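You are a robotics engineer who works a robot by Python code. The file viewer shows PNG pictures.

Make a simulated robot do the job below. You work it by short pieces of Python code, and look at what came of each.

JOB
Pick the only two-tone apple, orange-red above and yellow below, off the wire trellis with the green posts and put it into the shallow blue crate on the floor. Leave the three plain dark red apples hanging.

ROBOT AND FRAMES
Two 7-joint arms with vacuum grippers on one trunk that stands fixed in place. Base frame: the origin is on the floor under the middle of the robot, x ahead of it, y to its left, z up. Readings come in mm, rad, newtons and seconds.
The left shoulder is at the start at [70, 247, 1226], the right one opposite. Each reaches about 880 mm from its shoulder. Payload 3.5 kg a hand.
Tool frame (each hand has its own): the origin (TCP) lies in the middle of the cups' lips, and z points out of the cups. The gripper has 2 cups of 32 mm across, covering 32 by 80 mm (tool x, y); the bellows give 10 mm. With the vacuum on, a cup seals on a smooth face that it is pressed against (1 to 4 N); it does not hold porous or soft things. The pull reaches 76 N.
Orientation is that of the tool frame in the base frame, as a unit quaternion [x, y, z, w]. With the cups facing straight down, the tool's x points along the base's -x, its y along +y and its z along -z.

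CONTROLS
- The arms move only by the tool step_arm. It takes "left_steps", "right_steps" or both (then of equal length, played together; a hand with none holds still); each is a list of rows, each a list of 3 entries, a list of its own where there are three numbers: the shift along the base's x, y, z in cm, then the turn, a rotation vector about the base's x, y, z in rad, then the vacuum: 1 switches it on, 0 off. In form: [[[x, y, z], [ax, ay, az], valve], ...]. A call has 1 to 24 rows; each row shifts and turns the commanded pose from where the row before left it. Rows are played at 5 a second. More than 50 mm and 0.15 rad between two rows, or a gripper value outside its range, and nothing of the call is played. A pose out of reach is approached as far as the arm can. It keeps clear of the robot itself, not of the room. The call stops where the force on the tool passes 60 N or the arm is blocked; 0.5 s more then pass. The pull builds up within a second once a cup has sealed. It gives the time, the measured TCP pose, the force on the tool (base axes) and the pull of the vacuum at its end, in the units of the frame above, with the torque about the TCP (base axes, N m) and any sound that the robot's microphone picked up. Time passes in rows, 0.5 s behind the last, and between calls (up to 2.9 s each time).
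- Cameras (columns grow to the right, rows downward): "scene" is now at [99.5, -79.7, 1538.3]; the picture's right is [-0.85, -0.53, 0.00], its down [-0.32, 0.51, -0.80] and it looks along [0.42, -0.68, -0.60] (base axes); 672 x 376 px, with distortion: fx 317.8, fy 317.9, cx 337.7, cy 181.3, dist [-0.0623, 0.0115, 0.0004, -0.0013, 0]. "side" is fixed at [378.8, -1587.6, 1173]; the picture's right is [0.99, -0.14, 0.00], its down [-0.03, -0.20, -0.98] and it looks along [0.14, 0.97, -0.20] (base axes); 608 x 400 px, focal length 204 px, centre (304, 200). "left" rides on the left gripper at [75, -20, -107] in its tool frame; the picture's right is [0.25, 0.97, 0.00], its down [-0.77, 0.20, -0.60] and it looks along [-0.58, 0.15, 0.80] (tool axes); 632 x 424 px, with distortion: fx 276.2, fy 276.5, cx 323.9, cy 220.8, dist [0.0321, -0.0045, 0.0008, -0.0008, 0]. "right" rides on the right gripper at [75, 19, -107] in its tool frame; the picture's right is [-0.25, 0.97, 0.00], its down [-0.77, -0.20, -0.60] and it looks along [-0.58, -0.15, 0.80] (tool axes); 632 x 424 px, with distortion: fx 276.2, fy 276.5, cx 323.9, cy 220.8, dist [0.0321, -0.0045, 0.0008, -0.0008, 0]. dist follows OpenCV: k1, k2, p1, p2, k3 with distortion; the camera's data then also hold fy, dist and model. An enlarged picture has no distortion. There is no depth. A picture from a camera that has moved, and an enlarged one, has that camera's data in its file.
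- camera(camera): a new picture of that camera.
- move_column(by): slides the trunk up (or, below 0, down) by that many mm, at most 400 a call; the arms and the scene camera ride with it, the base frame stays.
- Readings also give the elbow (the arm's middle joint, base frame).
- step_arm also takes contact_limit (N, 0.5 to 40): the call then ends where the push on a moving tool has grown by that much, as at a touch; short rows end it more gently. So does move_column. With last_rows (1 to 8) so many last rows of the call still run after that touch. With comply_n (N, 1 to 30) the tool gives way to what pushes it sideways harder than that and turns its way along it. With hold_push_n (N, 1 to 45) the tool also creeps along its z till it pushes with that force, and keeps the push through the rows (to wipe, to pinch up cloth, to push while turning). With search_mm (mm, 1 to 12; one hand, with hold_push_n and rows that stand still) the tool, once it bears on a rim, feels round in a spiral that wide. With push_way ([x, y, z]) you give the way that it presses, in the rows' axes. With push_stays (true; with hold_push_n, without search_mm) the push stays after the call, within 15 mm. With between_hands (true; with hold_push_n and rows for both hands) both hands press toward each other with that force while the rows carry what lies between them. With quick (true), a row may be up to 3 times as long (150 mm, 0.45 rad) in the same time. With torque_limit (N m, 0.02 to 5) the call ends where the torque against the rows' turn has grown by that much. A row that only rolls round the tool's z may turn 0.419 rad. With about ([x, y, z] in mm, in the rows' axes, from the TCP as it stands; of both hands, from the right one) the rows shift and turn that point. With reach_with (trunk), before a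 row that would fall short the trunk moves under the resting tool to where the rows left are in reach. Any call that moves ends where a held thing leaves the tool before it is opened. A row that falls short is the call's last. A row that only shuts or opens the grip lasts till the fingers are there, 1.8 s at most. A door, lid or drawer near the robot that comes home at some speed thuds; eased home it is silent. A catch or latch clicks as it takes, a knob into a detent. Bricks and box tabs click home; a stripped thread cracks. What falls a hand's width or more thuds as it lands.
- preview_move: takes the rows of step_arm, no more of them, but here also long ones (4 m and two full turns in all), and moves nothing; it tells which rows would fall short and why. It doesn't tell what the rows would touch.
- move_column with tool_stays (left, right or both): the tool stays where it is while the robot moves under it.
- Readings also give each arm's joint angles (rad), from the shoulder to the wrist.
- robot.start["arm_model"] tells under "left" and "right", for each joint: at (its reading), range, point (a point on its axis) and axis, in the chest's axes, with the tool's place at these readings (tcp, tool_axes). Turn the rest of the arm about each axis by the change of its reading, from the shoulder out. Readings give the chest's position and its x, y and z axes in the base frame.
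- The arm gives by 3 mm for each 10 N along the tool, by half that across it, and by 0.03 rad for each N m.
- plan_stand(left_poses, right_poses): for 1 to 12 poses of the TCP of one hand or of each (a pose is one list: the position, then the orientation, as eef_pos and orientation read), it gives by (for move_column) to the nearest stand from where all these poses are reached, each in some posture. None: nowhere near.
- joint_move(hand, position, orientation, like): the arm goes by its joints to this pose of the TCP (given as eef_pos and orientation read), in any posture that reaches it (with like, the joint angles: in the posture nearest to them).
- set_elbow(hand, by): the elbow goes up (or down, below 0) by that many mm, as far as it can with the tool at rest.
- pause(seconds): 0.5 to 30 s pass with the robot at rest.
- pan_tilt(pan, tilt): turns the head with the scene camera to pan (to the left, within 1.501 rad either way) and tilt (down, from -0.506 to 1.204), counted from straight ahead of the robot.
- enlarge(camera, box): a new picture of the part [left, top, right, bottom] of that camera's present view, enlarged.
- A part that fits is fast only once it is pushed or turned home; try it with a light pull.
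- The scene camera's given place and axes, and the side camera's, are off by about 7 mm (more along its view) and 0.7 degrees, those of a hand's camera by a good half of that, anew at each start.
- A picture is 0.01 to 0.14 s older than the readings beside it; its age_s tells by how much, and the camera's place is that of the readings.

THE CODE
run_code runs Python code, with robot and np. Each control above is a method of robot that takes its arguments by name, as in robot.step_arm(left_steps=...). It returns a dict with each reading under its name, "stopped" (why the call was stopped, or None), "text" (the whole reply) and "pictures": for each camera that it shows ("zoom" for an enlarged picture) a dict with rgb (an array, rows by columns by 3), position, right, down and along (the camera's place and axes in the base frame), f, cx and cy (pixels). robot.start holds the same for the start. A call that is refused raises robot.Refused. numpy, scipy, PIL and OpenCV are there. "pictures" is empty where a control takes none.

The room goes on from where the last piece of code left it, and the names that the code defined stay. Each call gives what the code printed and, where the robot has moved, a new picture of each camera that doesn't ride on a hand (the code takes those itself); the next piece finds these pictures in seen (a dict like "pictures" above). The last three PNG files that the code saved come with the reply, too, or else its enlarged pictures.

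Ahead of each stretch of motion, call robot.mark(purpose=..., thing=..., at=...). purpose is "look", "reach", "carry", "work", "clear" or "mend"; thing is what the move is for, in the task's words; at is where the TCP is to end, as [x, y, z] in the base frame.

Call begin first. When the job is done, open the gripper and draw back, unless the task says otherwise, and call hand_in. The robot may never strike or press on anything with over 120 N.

Request:
begin()

```text
The code runs in /workdir/runs/start0.
time_s: 0.0
left_eef_pos: [317.6, -13.8, 1533.4]
left_orientation: [0.001, 1.0, 0.0, 0.001]
left_force: [-0.7, -0.5, 0.0]
left_wrist_torque: [0.01, -0.03, -0.02]
left_pull: 0.1
left_joint angles: [2.948, 0.03, 0.969, 1.119, -0.461, -1.972, 1.388]
left_elbow: [157.0, 231.3, 1573.1]
right_eef_pos: [297.9, -457.8, 1533.6]
right_orientation: [0.0, 1.0, -0.001, 0.0]
right_force: [0.7, -0.6, 0.8]
right_wrist_torque: [0.02, 0.0, 0.03]
right_pull: 0.1
right_joint angles: [2.96, -0.173, -1.014, 1.255, 0.613, -2.007, -1.571]
right_elbow: [150.0, -211.4, 1570.9]
trunk travel left (down, up): [-722.0, 118.0]
chest position: [-0.2, -0.7, 1225.9]
chest axes: [[1.0, 0.0002, -0.0001], [-0.0002, 1.0, 0.0001], [0.0001, -0.0001, 1.0]]
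head pan, tilt: [-1.016, 0.641]
at 0 s; pictures: scene, side
```

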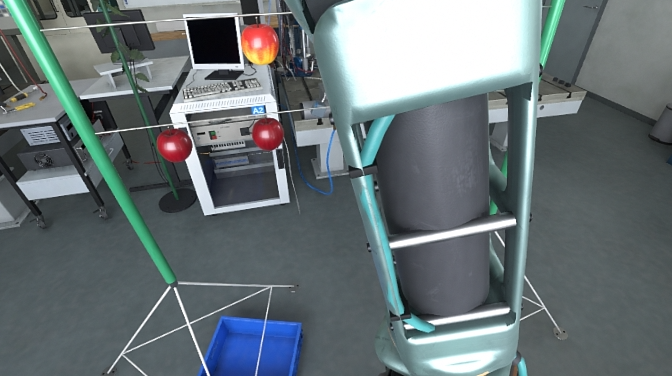

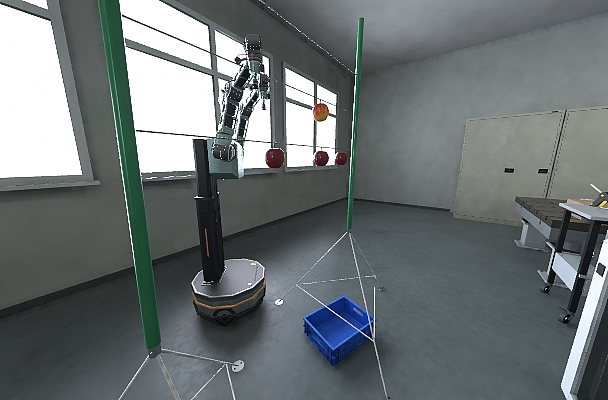

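```python
import json
s=robot.start
print(s.keys())
print(json.dumps(s['arm_model'],default=lambda o:np.asarray(o).tolist()))
for k,p in s['pictures'].items():
    print(k,{a:b for a,b in p.items() if a!='rgb'})
from PIL import Image
def save(p,name,scale=1):
    im=Image.fromarray(np.asarray(p['rgb']).astype(np.uint8))
    if scale!=1: im=im.resize((int(im.width*scale),int(im.height*scale)),Image.LANCZOS)
    im.save(name)
save(s['pictures']['scene'],'a.png',2)
save(s['pictures']['side'],'b.png',2)
```

```text
dict_keys(['stopped', 'text', 'time_s', 'left_eef_pos', 'left_orientation', 'left_force', 'left_wrist_torque', 'left_pull', 'left_joint angles', 'left_elbow', 'right_eef_pos', 'right_orientation', 'right_force', 'right_wrist_torque', 'right_pull', 'right_joint angles', 'right_elbow', 'trunk travel left (down, up)', 'chest position', 'chest axes', 'head pan, tilt', 'pictures', 'arm_model'])
{"left": {"at": [2.94856, 0.0295, 0.96883, 1.11876, -0.46042, -1.97257, 1.38701], "range": [[-1.15192, 2.96706], [-0.40143, 2.56563], [-2.56563, 2.56563], [0.03491, 2.51327], [-1.46608, 1.46608], [-2.00713, 2.00713], [-3.00197, 3.00197]], "point": [[69.9, 174.4, 0.1], [69.9, 246.9, 0.0], [90.4, 250.1, 105.2], [155.8, 231.9, 347.9], [304.1, 57.4, 466.7], [317.2, -12.8, 497.2], [317.2, -12.9, 442.2]], "axis": [[0.0, -1.0, 0.0001], [-0.9814, 0.0, 0.1918], [-0.1917, -0.0296, -0.981], [0.8058, 0.5659, -0.1745], [-0.0724, 0.3866, 0.9194], [-0.983, -0.1834, -0.0002], [-0.0007, 0.0023, 1.0]], "slides": [false, false, false, false, false, false, false], "tcp": [317.3, -13.2, 307.2], "tool_axes": [[-1.0, -0.0007, -0.0007], [-0.0007, 1.0, -0.0023], [0.0007, -0.0023, -1.0]]}, "right": {"at": [2.96008, -0.17279, -1.01351, 1.25542, 0.61244, -2.00626, -1.57115], "range": [[-1.15192, 2.96706],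 [-0.40143, 2.56563], [-2.56563, 2.56563], [0.03491, 2.51327], [-1.46608, 1.46608], [-2.00713, 2.00713], [-3.00197, 3.00197]], "point": [[69.9, -174.0, 0.1], [69.9, -246.5, 0.1], [89.0, -228.1, 104.0], [150.4, -211.0, 347.7], [297.6, -387.7, 464.6], [297.6, -458.1, 497.5], [297.6, -458.2, 442.5]], "axis": [[0.0, -1.0, 0.0001], [0.9836, 0.0, -0.1805], [0.1778, 0.1721, 0.9689], [0.8183, 0.521, -0.2427], [0.0005, -0.4229, -0.9062], [-1.0, -0.0001, -0.0005], [0.0005, -0.0012, -1.0]], "slides": [false, false, false, false, false, false, false], "tcp": [297.7, -458.4, 307.5], "tool_axes": [[-1.0, -0.0005, -0.0005], [-0.0005, 1.0, -0.0012], [0.0005, -0.0012, -1.0]]}}
scene {'position': array([  99.5,  -79.7, 1538.3]), 'right': array([-0.8498, -0.5271,  0.    ]), 'down': array([-0.3154,  0.5084, -0.8013]), 'along': array([ 0.4224, -0.6809, -0.5983]), 'f': 317.8, 'cx': 337.7, 'cy': 181.3, 'fy': 317.9, 'dist': array([-0.0623,  0.0115,  0.0004, -0.0013,  0.    ]), 'model': 'radial', 'age_s': 0.028}
right {'position': array([ 222.8, -439.4, 1640.5]), 'right': array([0.2523, 0.9677, 0.    ]), 'down': array([ 0.7704, -0.2008,  0.6051]), 'along': array([ 0.5856, -0.1527, -0.7961]), 'f': 276.2, 'cx': 323.9, 'cy': 220.8, 'fy': 276.5, 'dist': array([ 0.0321, -0.0045,  0.0008, -0.0008,  0.    ]), 'model': 'radial', 'age_s': 0.04}
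left {'position': array([ 242.7,  -32.5, 1641.2]), 'right': array([-0.2535,  0.9674, -0.0021]), 'down': array([0.77  , 0.2031, 0.6049]), 'along': array([ 0.5856,  0.1517, -0.7963]), 'f': 276.2, 'cx': 323.9, 'cy': 220.8, 'fy': 276.5, 'dist': array([ 0.0321, -0.0045,  0.0008, -0.0008,  0.    ]), 'model': 'radial', 'age_s': 0.036}
side {'position': array([  378.8, -1587.6,  1173. ]), 'right': array([ 0.9898, -0.1427,  0.    ]), 'down': array([-0.0283, -0.1965, -0.9801]), 'along': array([ 0.1399,  0.9701, -0.1985]), 'f': 203.9, 'cx': 304.0, 'cy': 200.0, 'age_s': 0.074}
at 0 s; pictures: a.png, b.png
```

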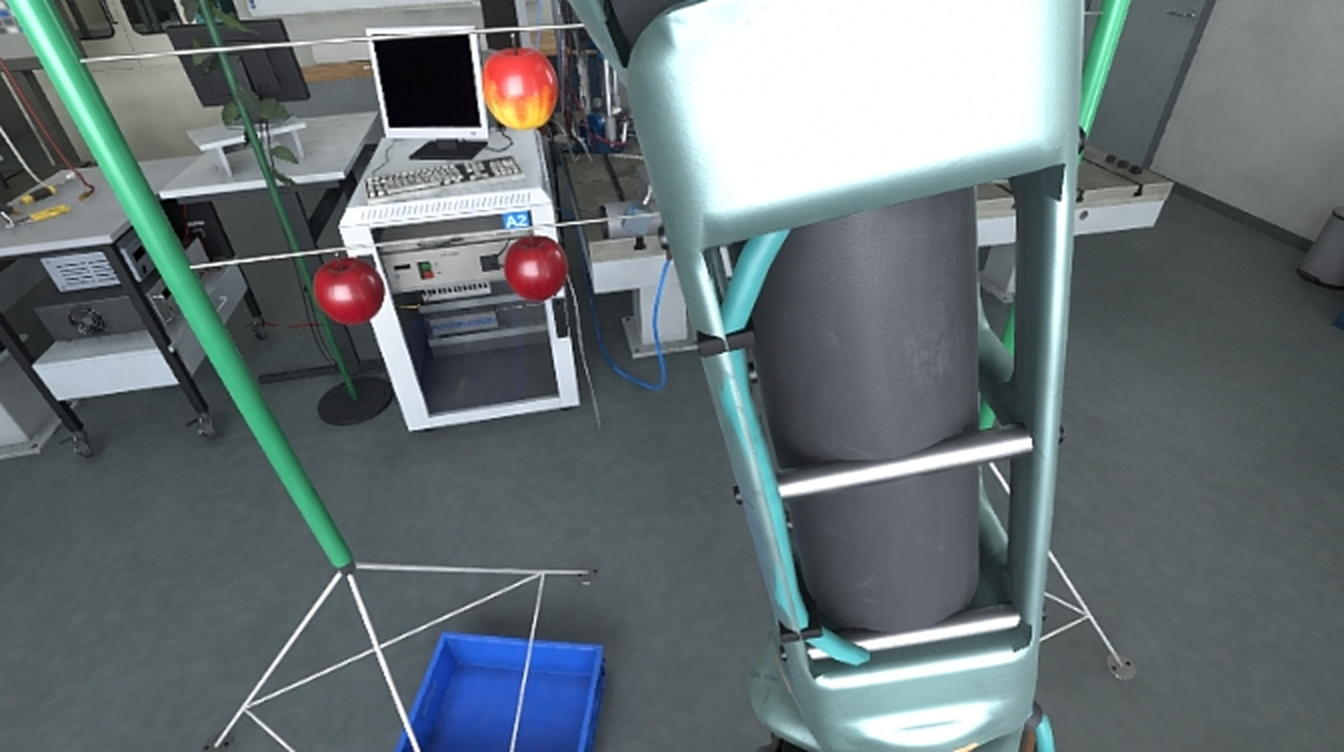

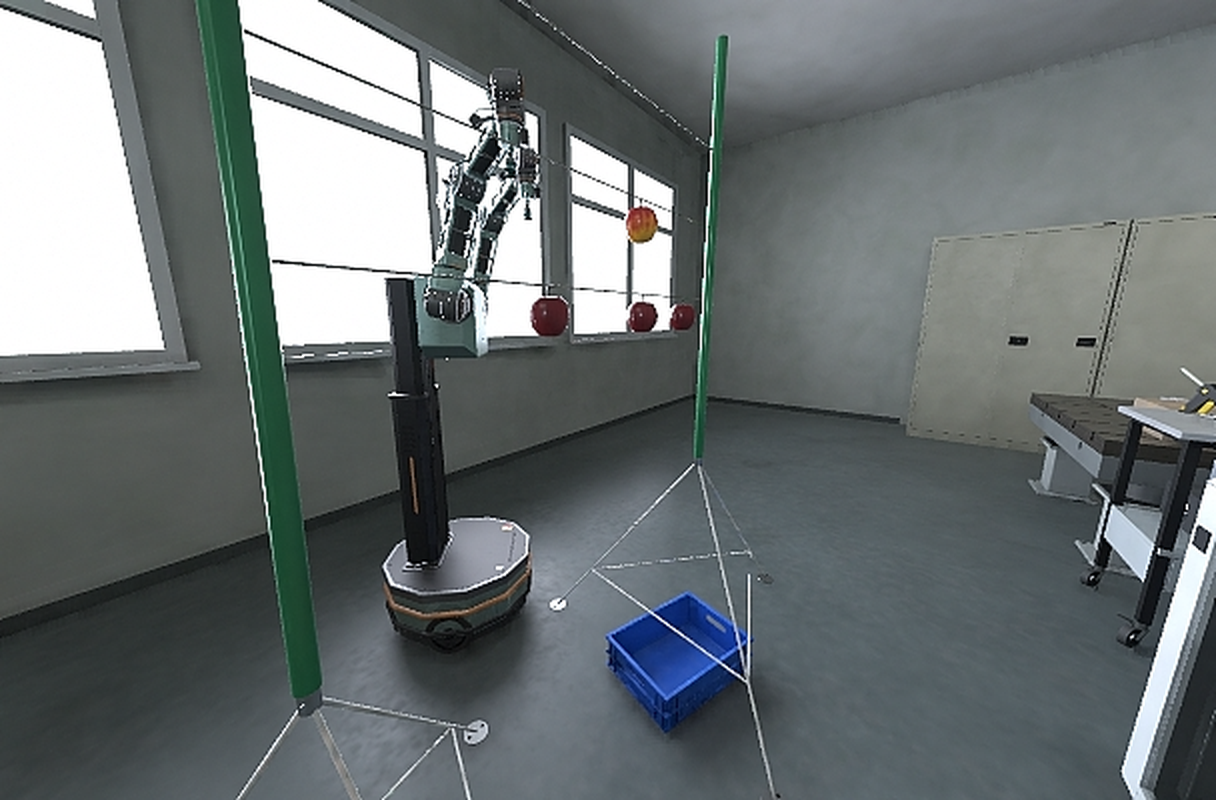

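```python
save(s['pictures']['left'],'a.png',2)
save(s['pictures']['right'],'b.png',2)
z=robot.enlarge(camera='side',box=[260,220,420,400])['pictures']['zoom']
print({a:b for a,b in z.items() if a!='rgb'}, z['rgb'].shape)
save(z,'c.png')
zside_crate=z
```

```text
{'position': array([  378.8, -1587.6,  1173. ]), 'right': array([ 0.9898, -0.1427,  0.    ]), 'down': array([-0.0283, -0.1965, -0.9801]), 'along': array([ 0.1399,  0.9701, -0.1985]), 'f': 453.2, 'cx': 224.0, 'cy': -44.4, 'age_s': 0.074} (400, 608, 3)
at 0 s; pictures: a.png, b.png, c.png
```

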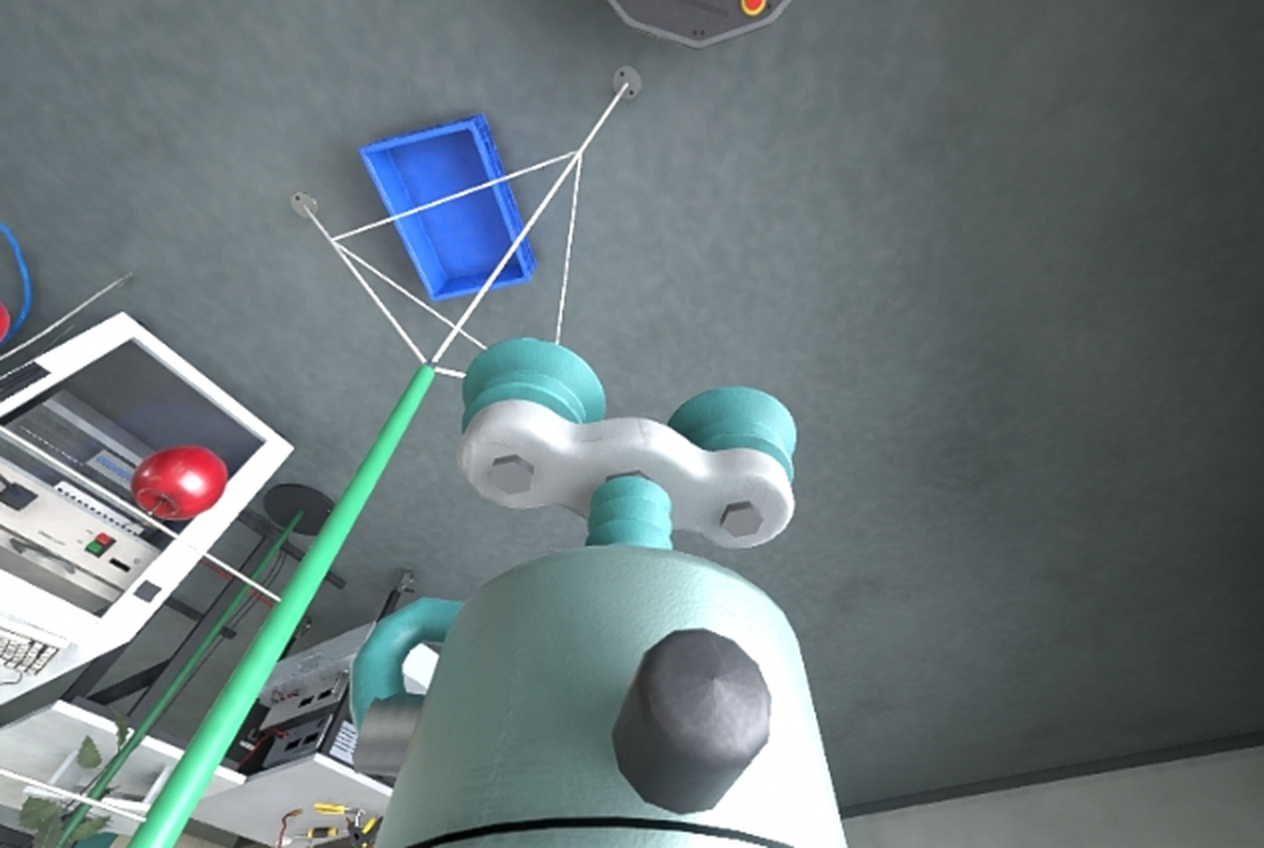

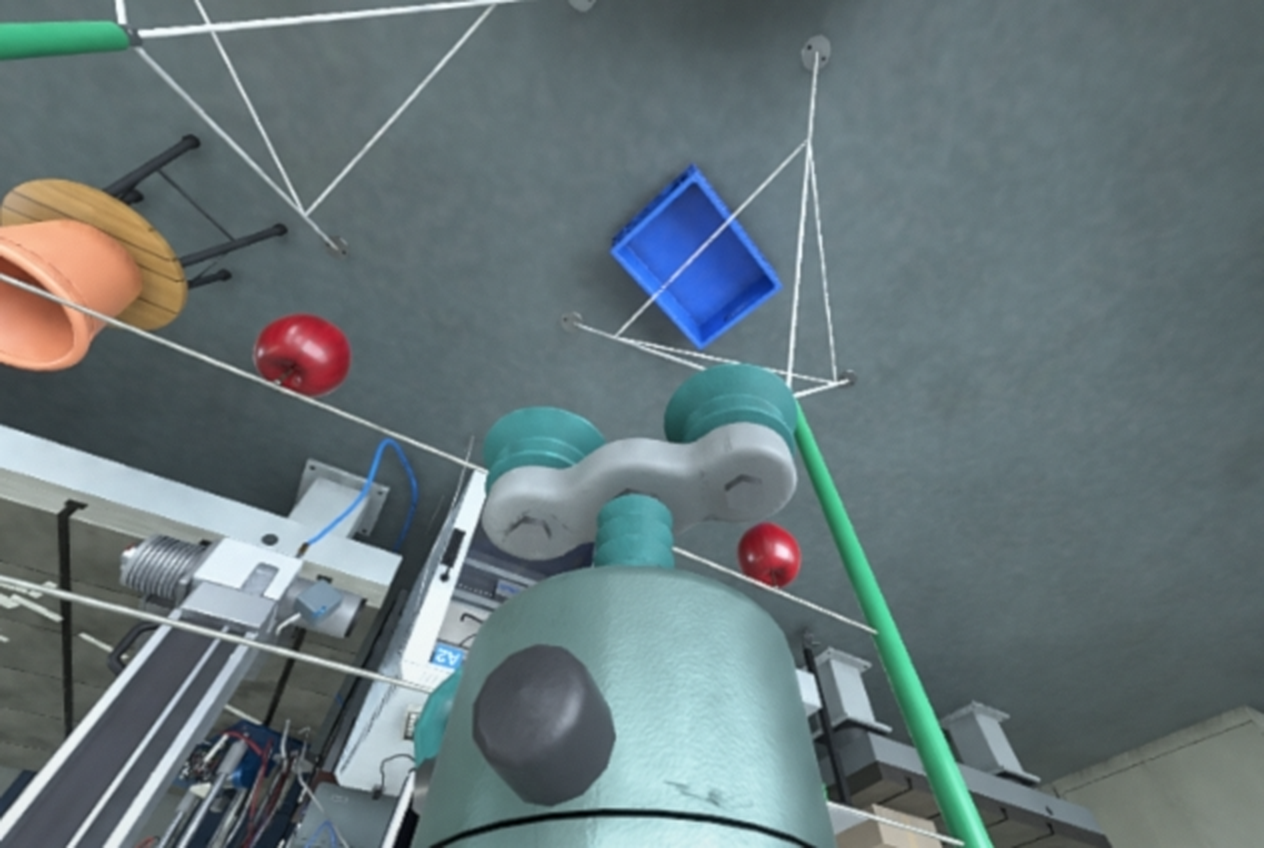

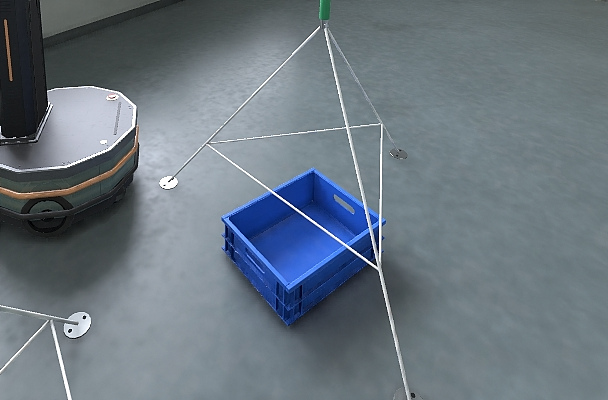

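```python
import cv2
P=s['pictures']
def ray(p,u,v):
    fy=p.get('fy',p['f'])
    if 'dist' in p and p['dist'] is not None:
        K=np.array([[p['f'],0,p['cx']],[0,fy,p['cy']],[0,0,1]])
        x,y=cv2.undistortPointsIter(np.array([[[u,v]]],float),K,np.array(p['dist'],float),None,None,(3,100,1e-9))[0,0]
    else:
        x,y=(u-p['cx'])/p['f'],(v-p['cy'])/fy
    d=np.array(p['along'])+x*np.array(p['right'])+y*np.array(p['down'])
    return np.array(p['position'],float),d/np.linalg.norm(d)
def proj(p,X):
    X=np.atleast_2d(np.array(X,float))-np.array(p['position'])
    c=np.stack([X@p['right'],X@p['down'],X@p['along']],1)
    fy=p.get('fy',p['f'])
    K=np.array([[p['f'],0,p['cx']],[0,fy,p['cy']],[0,0,1]])
    d=np.array(p['dist'],float) if p.get('dist') is not None else np.zeros(5)
    return cv2.projectPoints(c,np.zeros(3),np.zeros(3),K,d)[0][:,0]
def tri(*obs):
    A=np.zeros((3,3));b=np.zeros(3);R=[]
    for p,u,v in obs:
        o,d=ray(p,u,v);M=np.eye(3)-np.outer(d,d);A+=M;b+=M@o;R.append((o,M))
    X=np.linalg.solve(A,b)
    return X,[round(float(np.linalg.norm(M@(X-o))),1) for o,M in R]
def onz(p,u,v,z):
    o,d=ray(p,u,v);return o+d*(z-o[2])/d[2]
np.set_printoptions(precision=1,suppress=True)
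S,D,L,Rr=P['scene'],P['side'],P['left'],P['right']
def t2(name,*obs):
    X,e=tri(*[(p,(u-0.5)/2,(v-0.5)/2) for p,u,v in obs]);print(name,X,e);return X
pts={}
pts['apple']=t2('apple',(S,520,88),(D,641,224))
pts['r1']=t2('r1',(S,349,290),(D,682,317),(L,179,483),(Rr,769,554))
pts['r2']=t2('r2',(S,535,268),(D,642,317))
pts['r3']=t2('r3',(D,549,316),(Rr,302,354))
pts['hub']=t2('hub',(S,345,568),(D,698,461),(L,430,368))
pts['footA']=t2('footA (near robot)',(D,558,604),(L,627,82),(Rr,816,51),(S,215,747))
pts['footB']=t2('footB',(S,587,574),(L,304,205),(Rr,571,321),(D,775,797))
pts['footC']=t2('footC',(D,765,578),(Rr,846,378))
pts['brA']=t2('brA',(D,594,569),(L,579,152),(Rr,808,143),(S,245,708))
pts['brB']=t2('brB',(D,748,682),(L,333,239),(Rr,616,336),(S,542,574))
pts['brC']=t2('brC',(D,750,551),(Rr,836,382))
pts['hub2']=t2('hub2',(D,308,703),(Rr,130,36))
pts['c1']=t2('c1',(D,607,634),(L,484,114),(Rr,693,167))
pts['c2']=t2('c2',(D,688,593),(L,531,278),(Rr,781,285))
pts['c3']=t2('c3',(D,752,636),(L,433,301),(Rr,701,347),(S,444,633))
pts['c4']=t2('c4',(D,667,703),(L,360,150),(Rr,611,247),(S,604,645))
pts['w1']=t2('w1 low wire at post',(S,190,267),(L,281,602),(Rr,877,632))
pts['w2']=t2('w2 wire at post',(S,82,61),(L,147,820),(Rr,962,843))
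```

```text
apple [ 600.6 -582.2 1384.4] [5.9, 5.9]
r1 [ 764.9 -424.2 1175.2] [8.4, 3.0, 4.2, 5.6]
r2 [ 608.  -572.6 1172.8] [2.8, 2.8]
r3 [ 381.3 -813.1 1177. ] [1.6, 1.6]
hub [ 871.6 -310.8  687. ] [8.7, 4.2, 4.7]
footA (near robot) [ 465.2 -142.5  416.8] [296.8, 151.9, 118.0, 416.2]
footB [ 892.2 -860.4    1.1] [15.9, 5.0, 10.1, 11.6]
footC [1331.7  -31.1    1.1] [1.2, 1.2]
brA [ 580.3 -164.5  430.6] [191.8, 111.8, 92.8, 325.3]
brB [ 889.7 -705.9  185.1] [6.7, 4.1, 9.2, 11.7]
brC [1204.5 -109.7  197.6] [1.8, 1.8]
hub2 [   74.1 -1117.6   704.8] [3.6, 3.6]
c1 [ 536.6 -385.8  100.2] [12.7, 21.4, 19.3]
c2 [ 896.4 -216.6  104. ] [2.2, 7.3, 9.0]
c3 [1024.1 -478.9  115.8] [6.6, 6.9, 7.7, 16.1]
c4 [ 675.1 -662.3  104.5] [4.9, 7.0, 1.4, 10.9]
w1 low wire at post [ 896.5 -316.9 1217.3] [8.0, 3.6, 5.3]
w2 wire at post [ 900.9 -312.4 1438.8] [9.8, 4.7, 6.0]
at 0 s; pictures: none, as the robot has not moved
```

```python
def zoom(cam,box):
    return robot.enlarge(camera=cam,box=box)['pictures']['zoom']
Z={}
Z['s_ap']=zoom('scene',[204,5,316,70]);save(Z['s_ap'],'a.png',2)
Z['d_ap']=zoom('side',[275,78,371,142]);save(Z['d_ap'],'b.png',2)
Z['d_cr']=zoom('side',[285,290,399,368]);save(Z['d_cr'],'c.png',2)
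for k,z in Z.items(): print(k,z['rgb'].shape,z['f'],z['cx'],z['cy'])
```

```text
s_ap (378, 672, 3) 1732.2 769.7 988.9
d_ap (400, 608, 3) 1274.5 185.2 762.5
d_cr (400, 608, 3) 1045.8 109.1 -461.5
at 0 s; pictures: a.png, b.png, c.png
```

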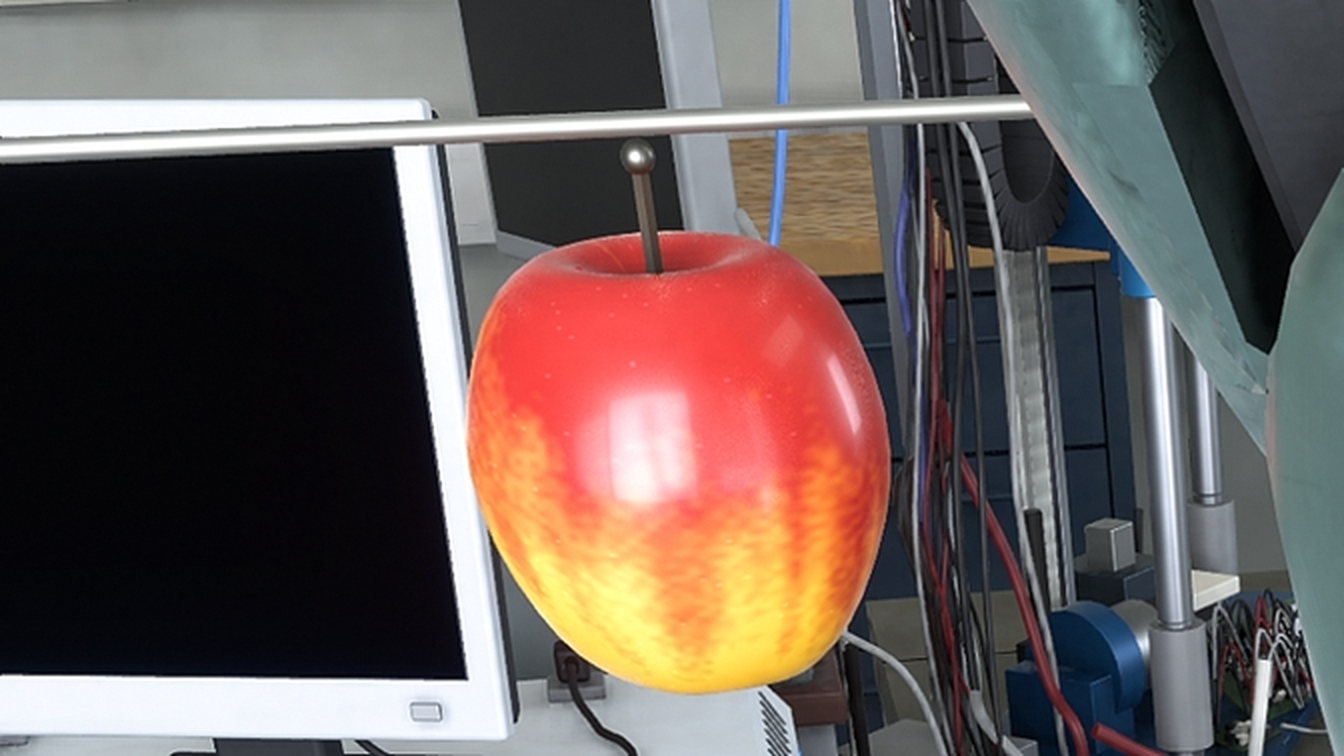

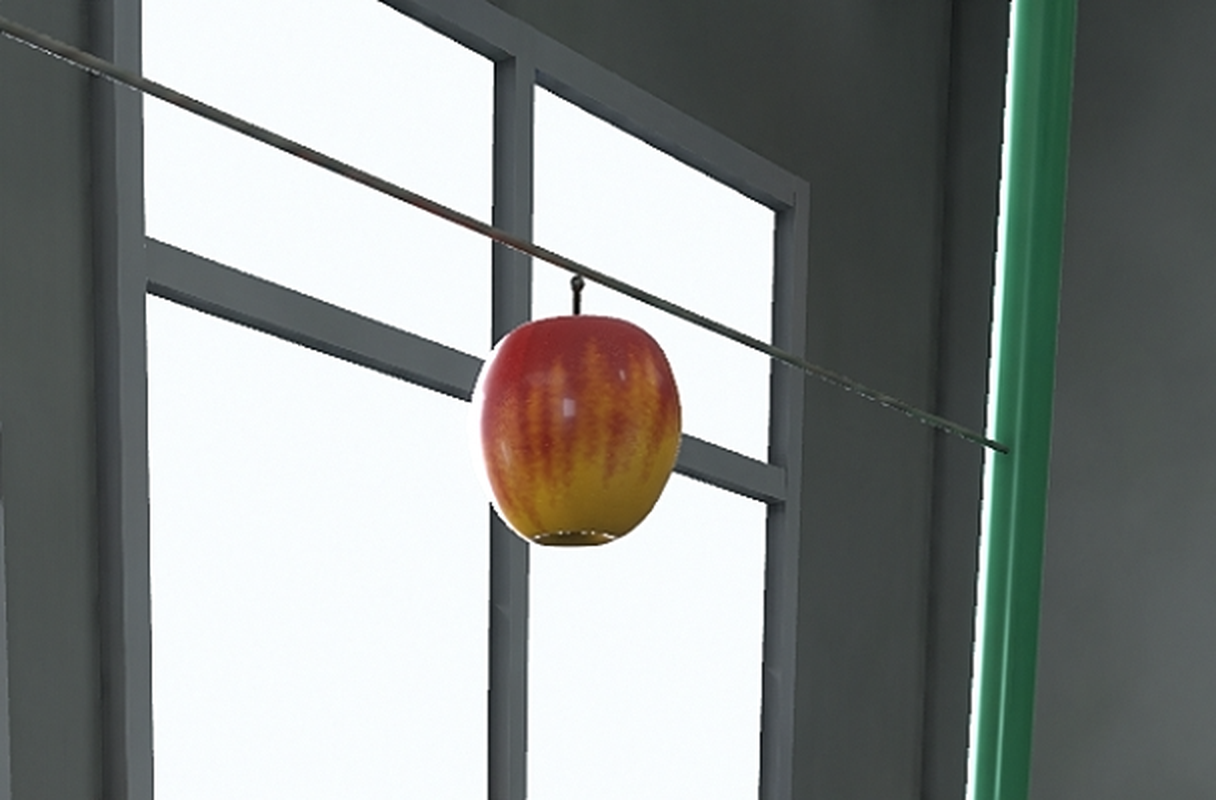

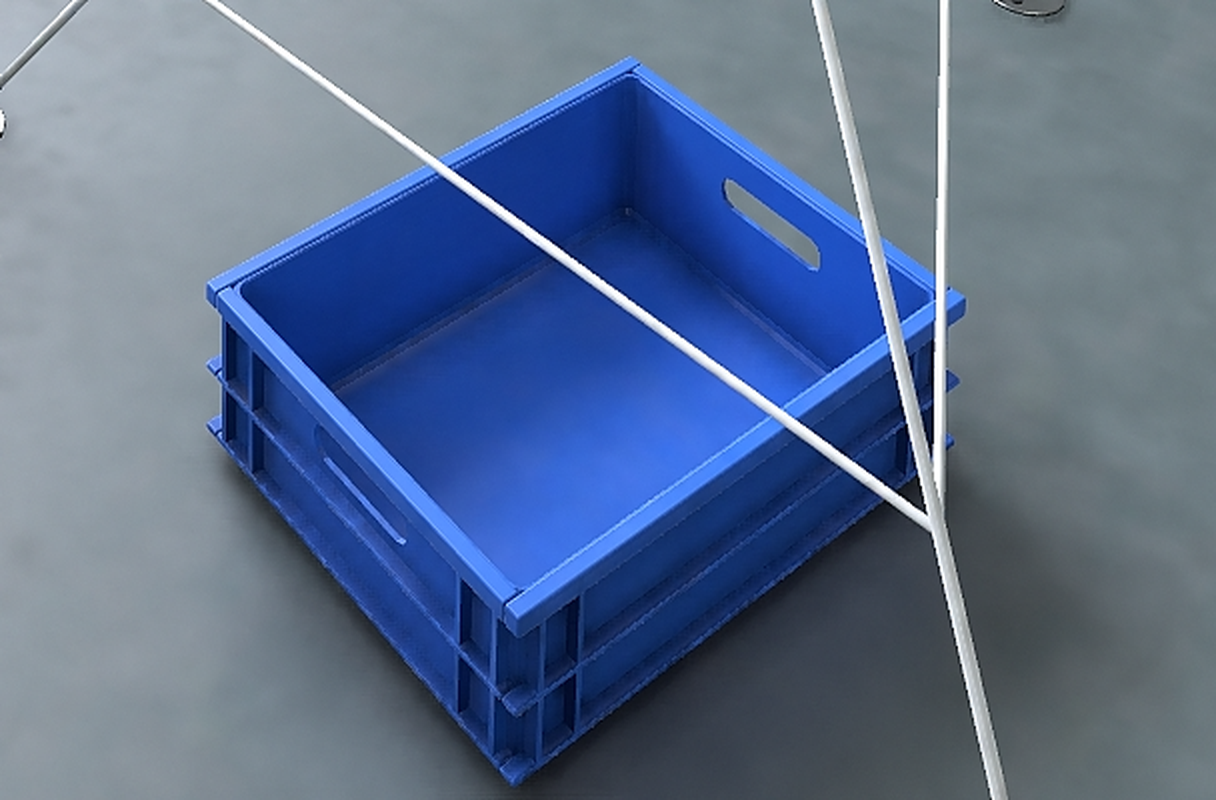

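```python
Z['l_cr']=zoom('left',[135,30,330,160]);save(Z['l_cr'],'a.png',2)
Z['r_cr']=zoom('right',[270,65,435,180]);save(Z['r_cr'],'b.png',2)
Z['d_rob']=zoom('side',[170,25,330,185]);save(Z['d_rob'],'c.png',2)
for k,z in Z.items(): print(k,z['rgb'].shape,z['f'],z['cx'],z['cy'])
```

```text
s_ap (378, 672, 3) 1732.2 769.7 988.9
d_ap (400, 608, 3) 1274.5 185.2 762.5
d_cr (400, 608, 3) 1045.8 109.1 -461.5
l_cr (421, 632, 3) 906.4 610.9 617.7
r_cr (421, 632, 3) 1023.2 210.6 571.7
d_rob (400, 608, 3) 509.8 439.0 437.5
at 0 s; pictures: a.png, b.png, c.png
```

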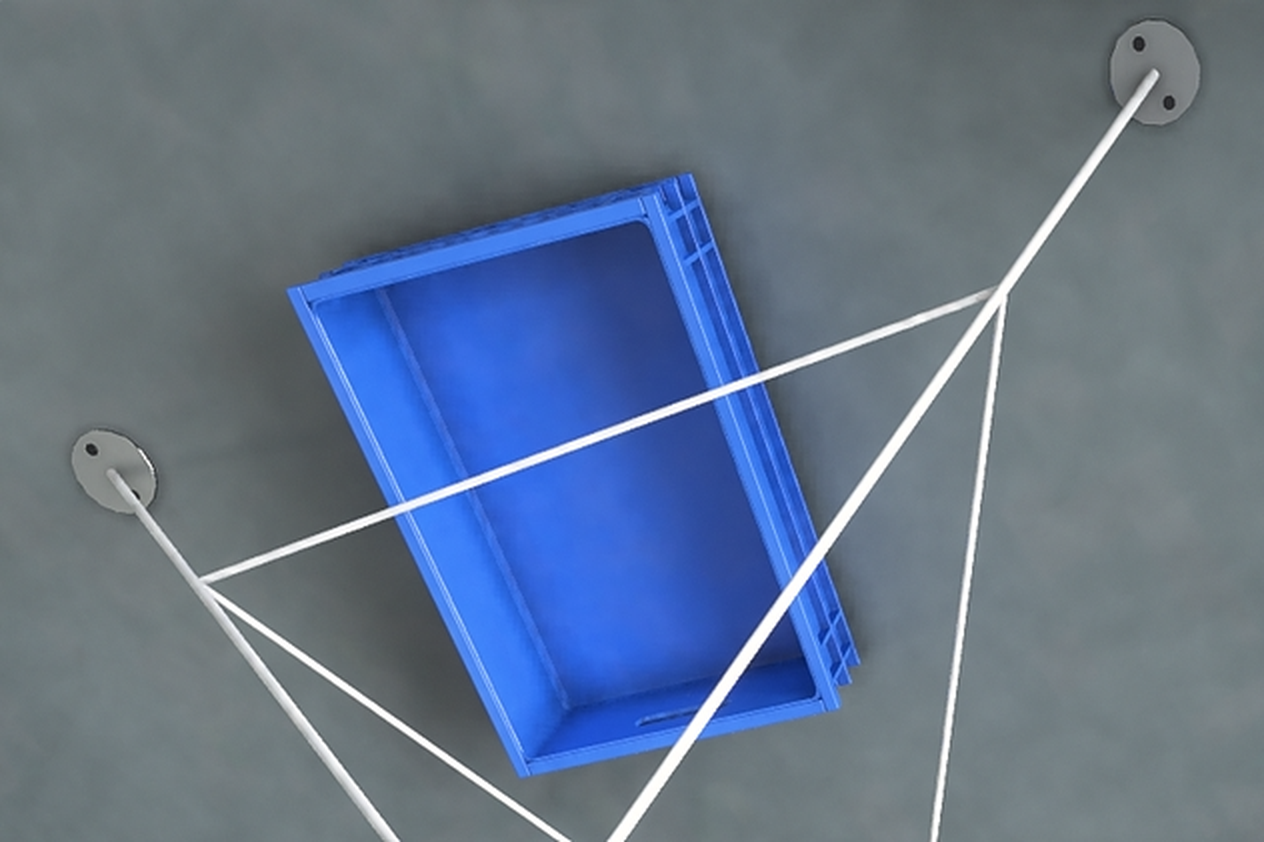

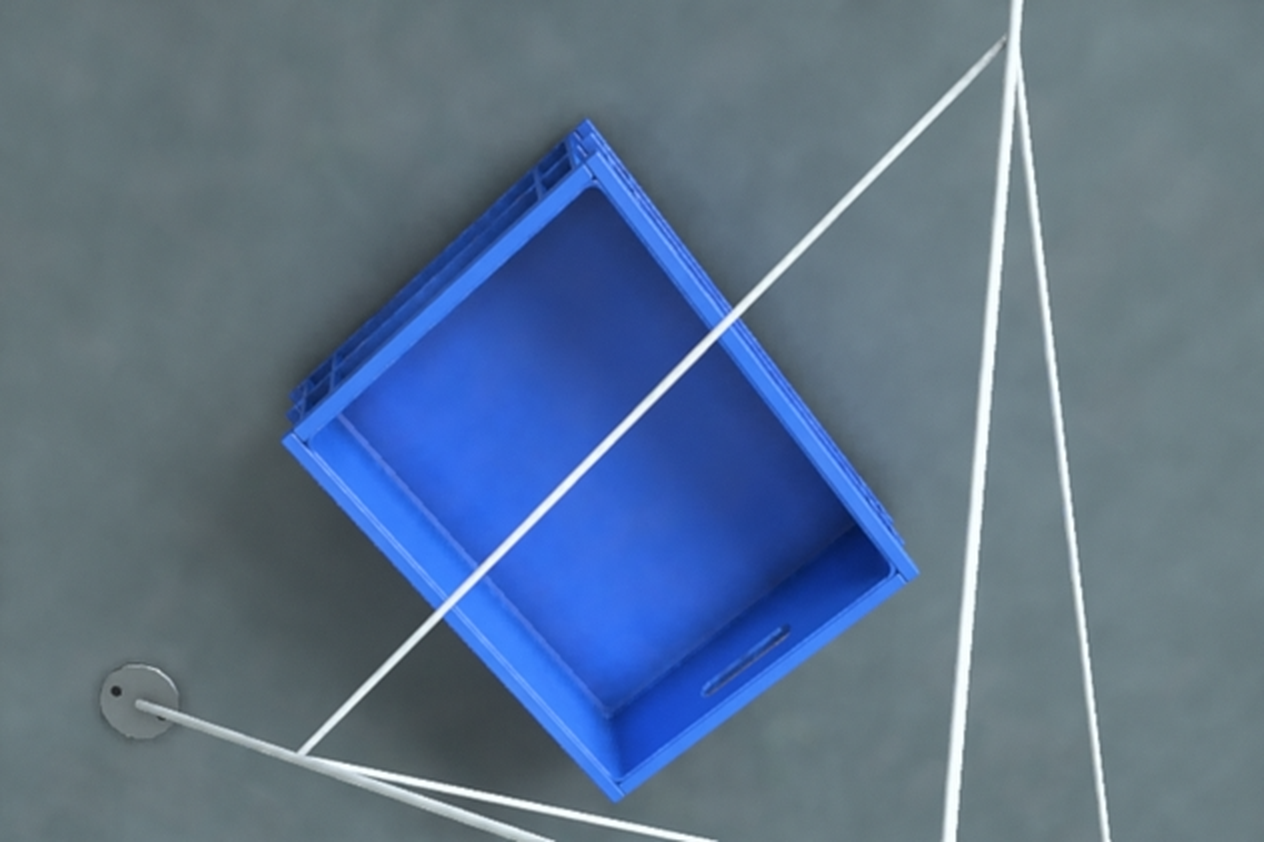

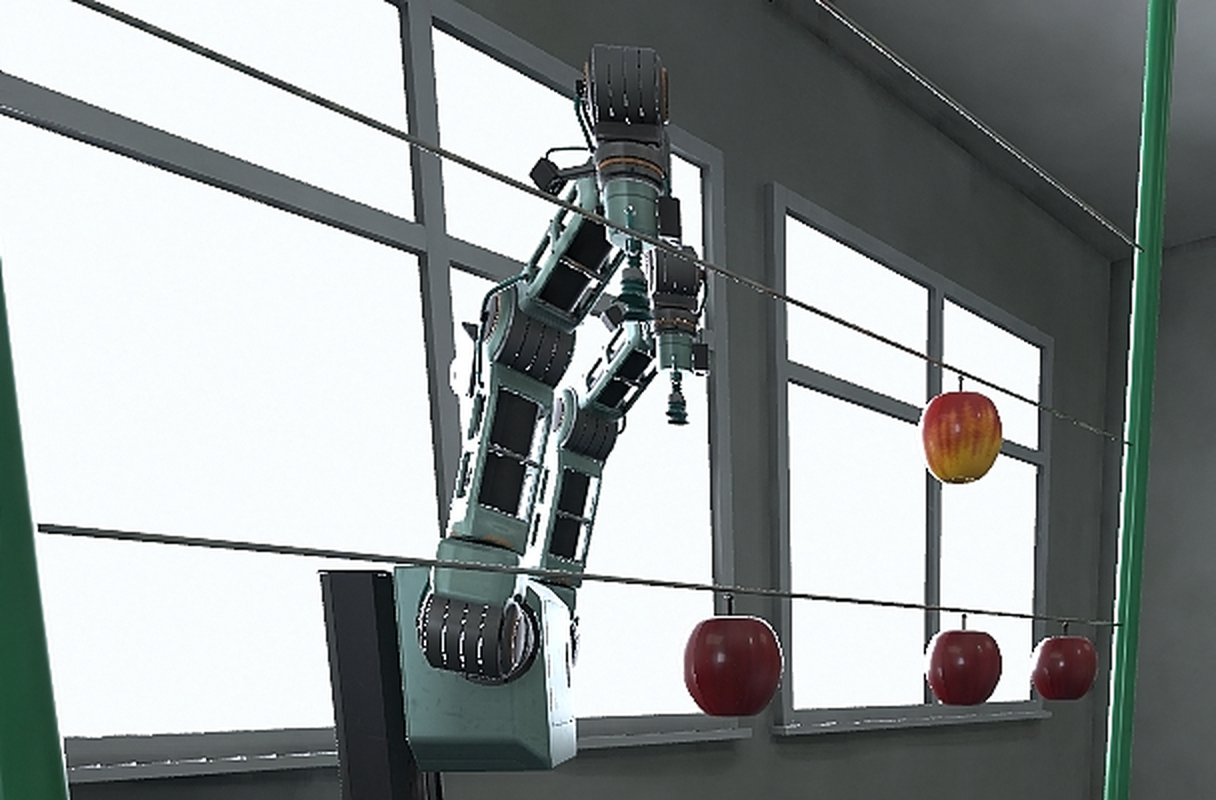

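```python
Z['s_tr']=zoom('scene',[95,255,310,376]);save(Z['s_tr'],'a.png',2)
Z['d_tr']=zside_crate;save(Z['d_tr'],'b.png',2)
Z['s_w']=zoom('scene',[20,5,320,173]);save(Z['s_w'],'c.png',2)
```

```text
at 0 s; pictures: a.png, b.png, c.png
```

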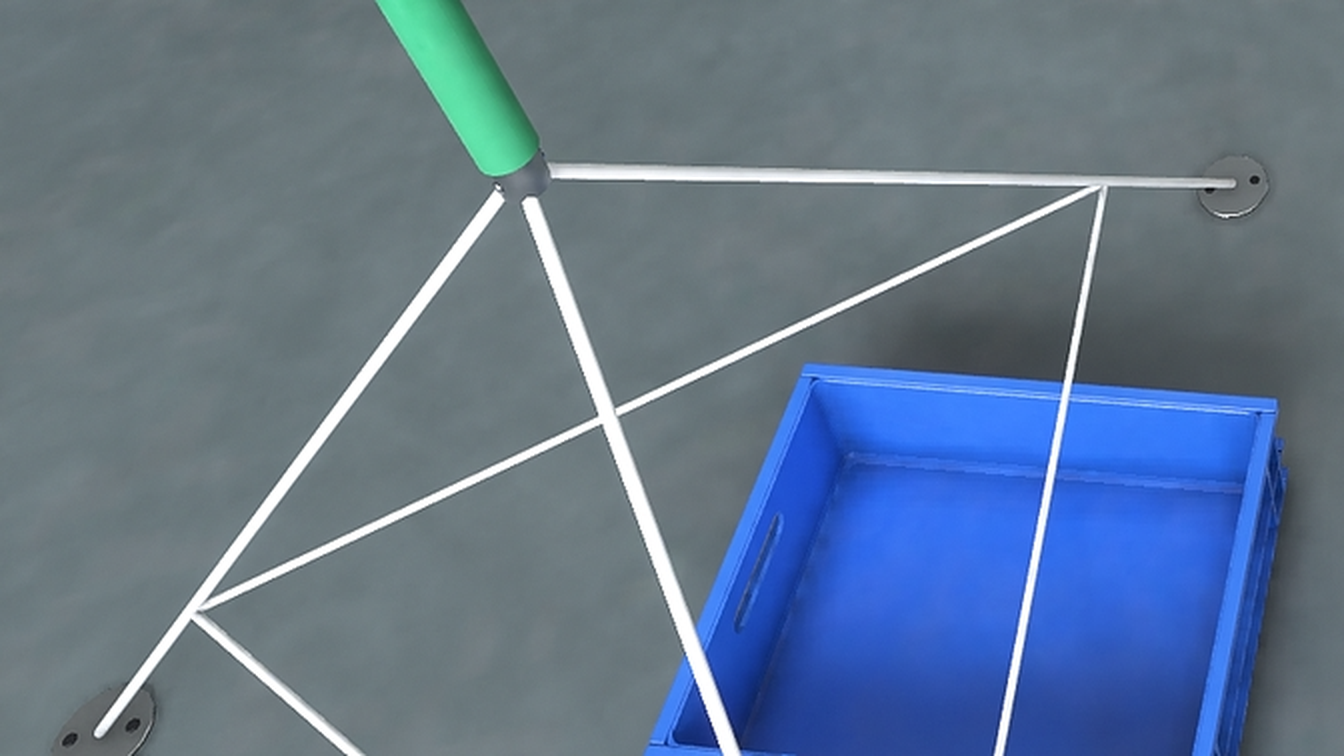

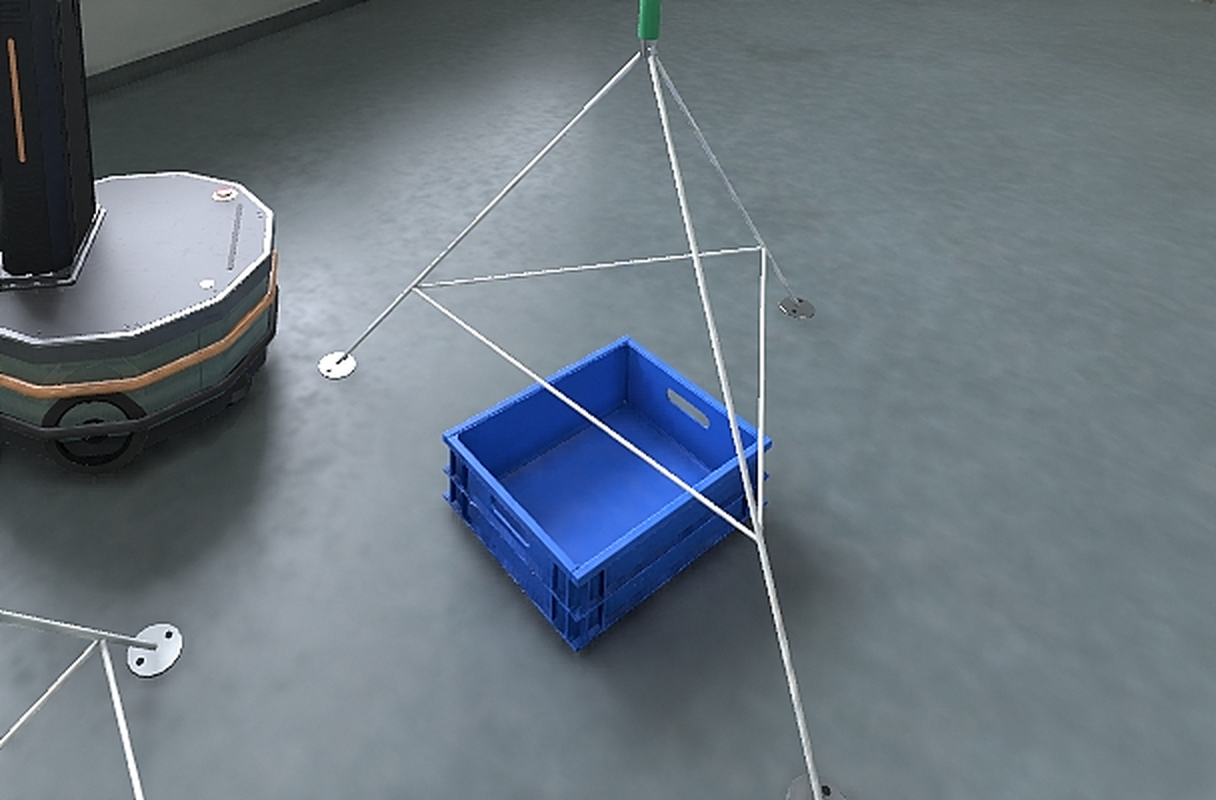

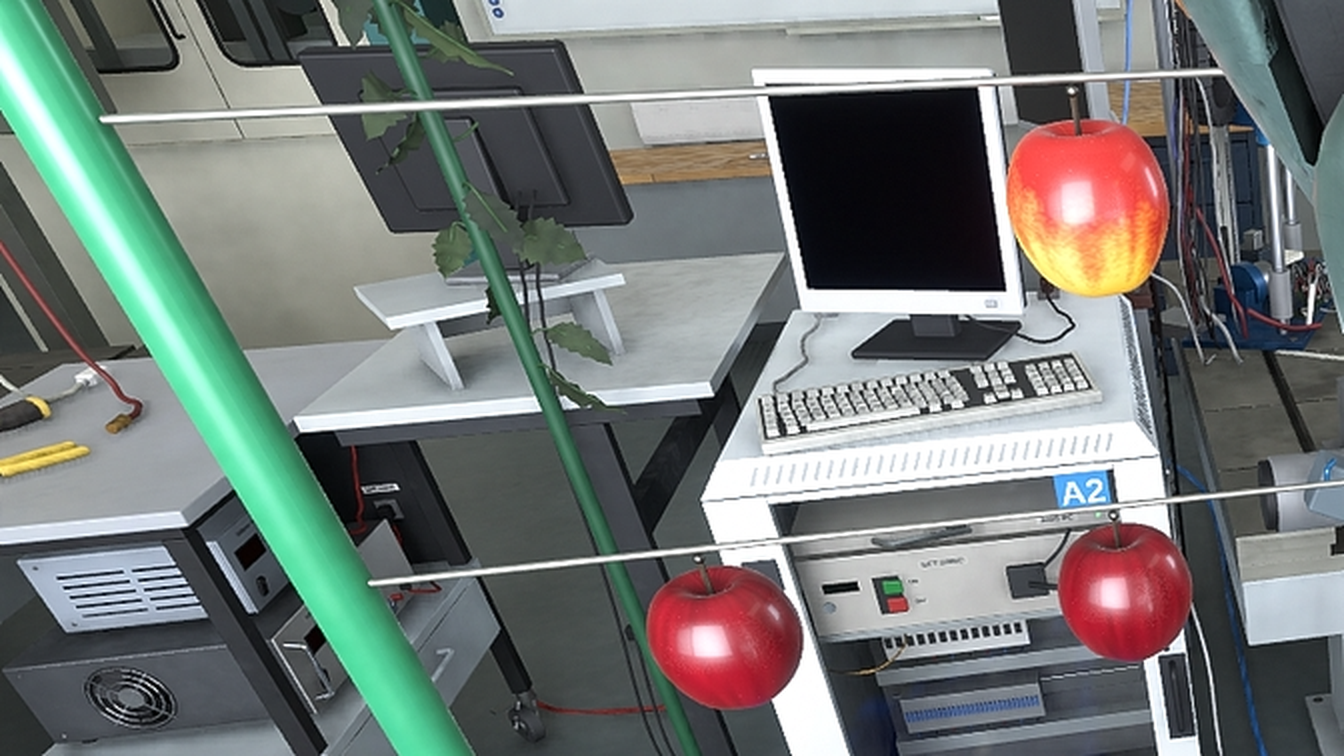

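```python
Z['l_w']=zoom('left',[40,170,250,310]);save(Z['l_w'],'a.png',2)
Z['r_w']=zoom('right',[300,170,525,320]);save(Z['r_w'],'b.png',2)
Z['r_w2']=zoom('right',[30,0,345,210]);save(Z['r_w2'],'c.png',2)
```

```text
at 0 s; pictures: a.png, b.png, c.png
```

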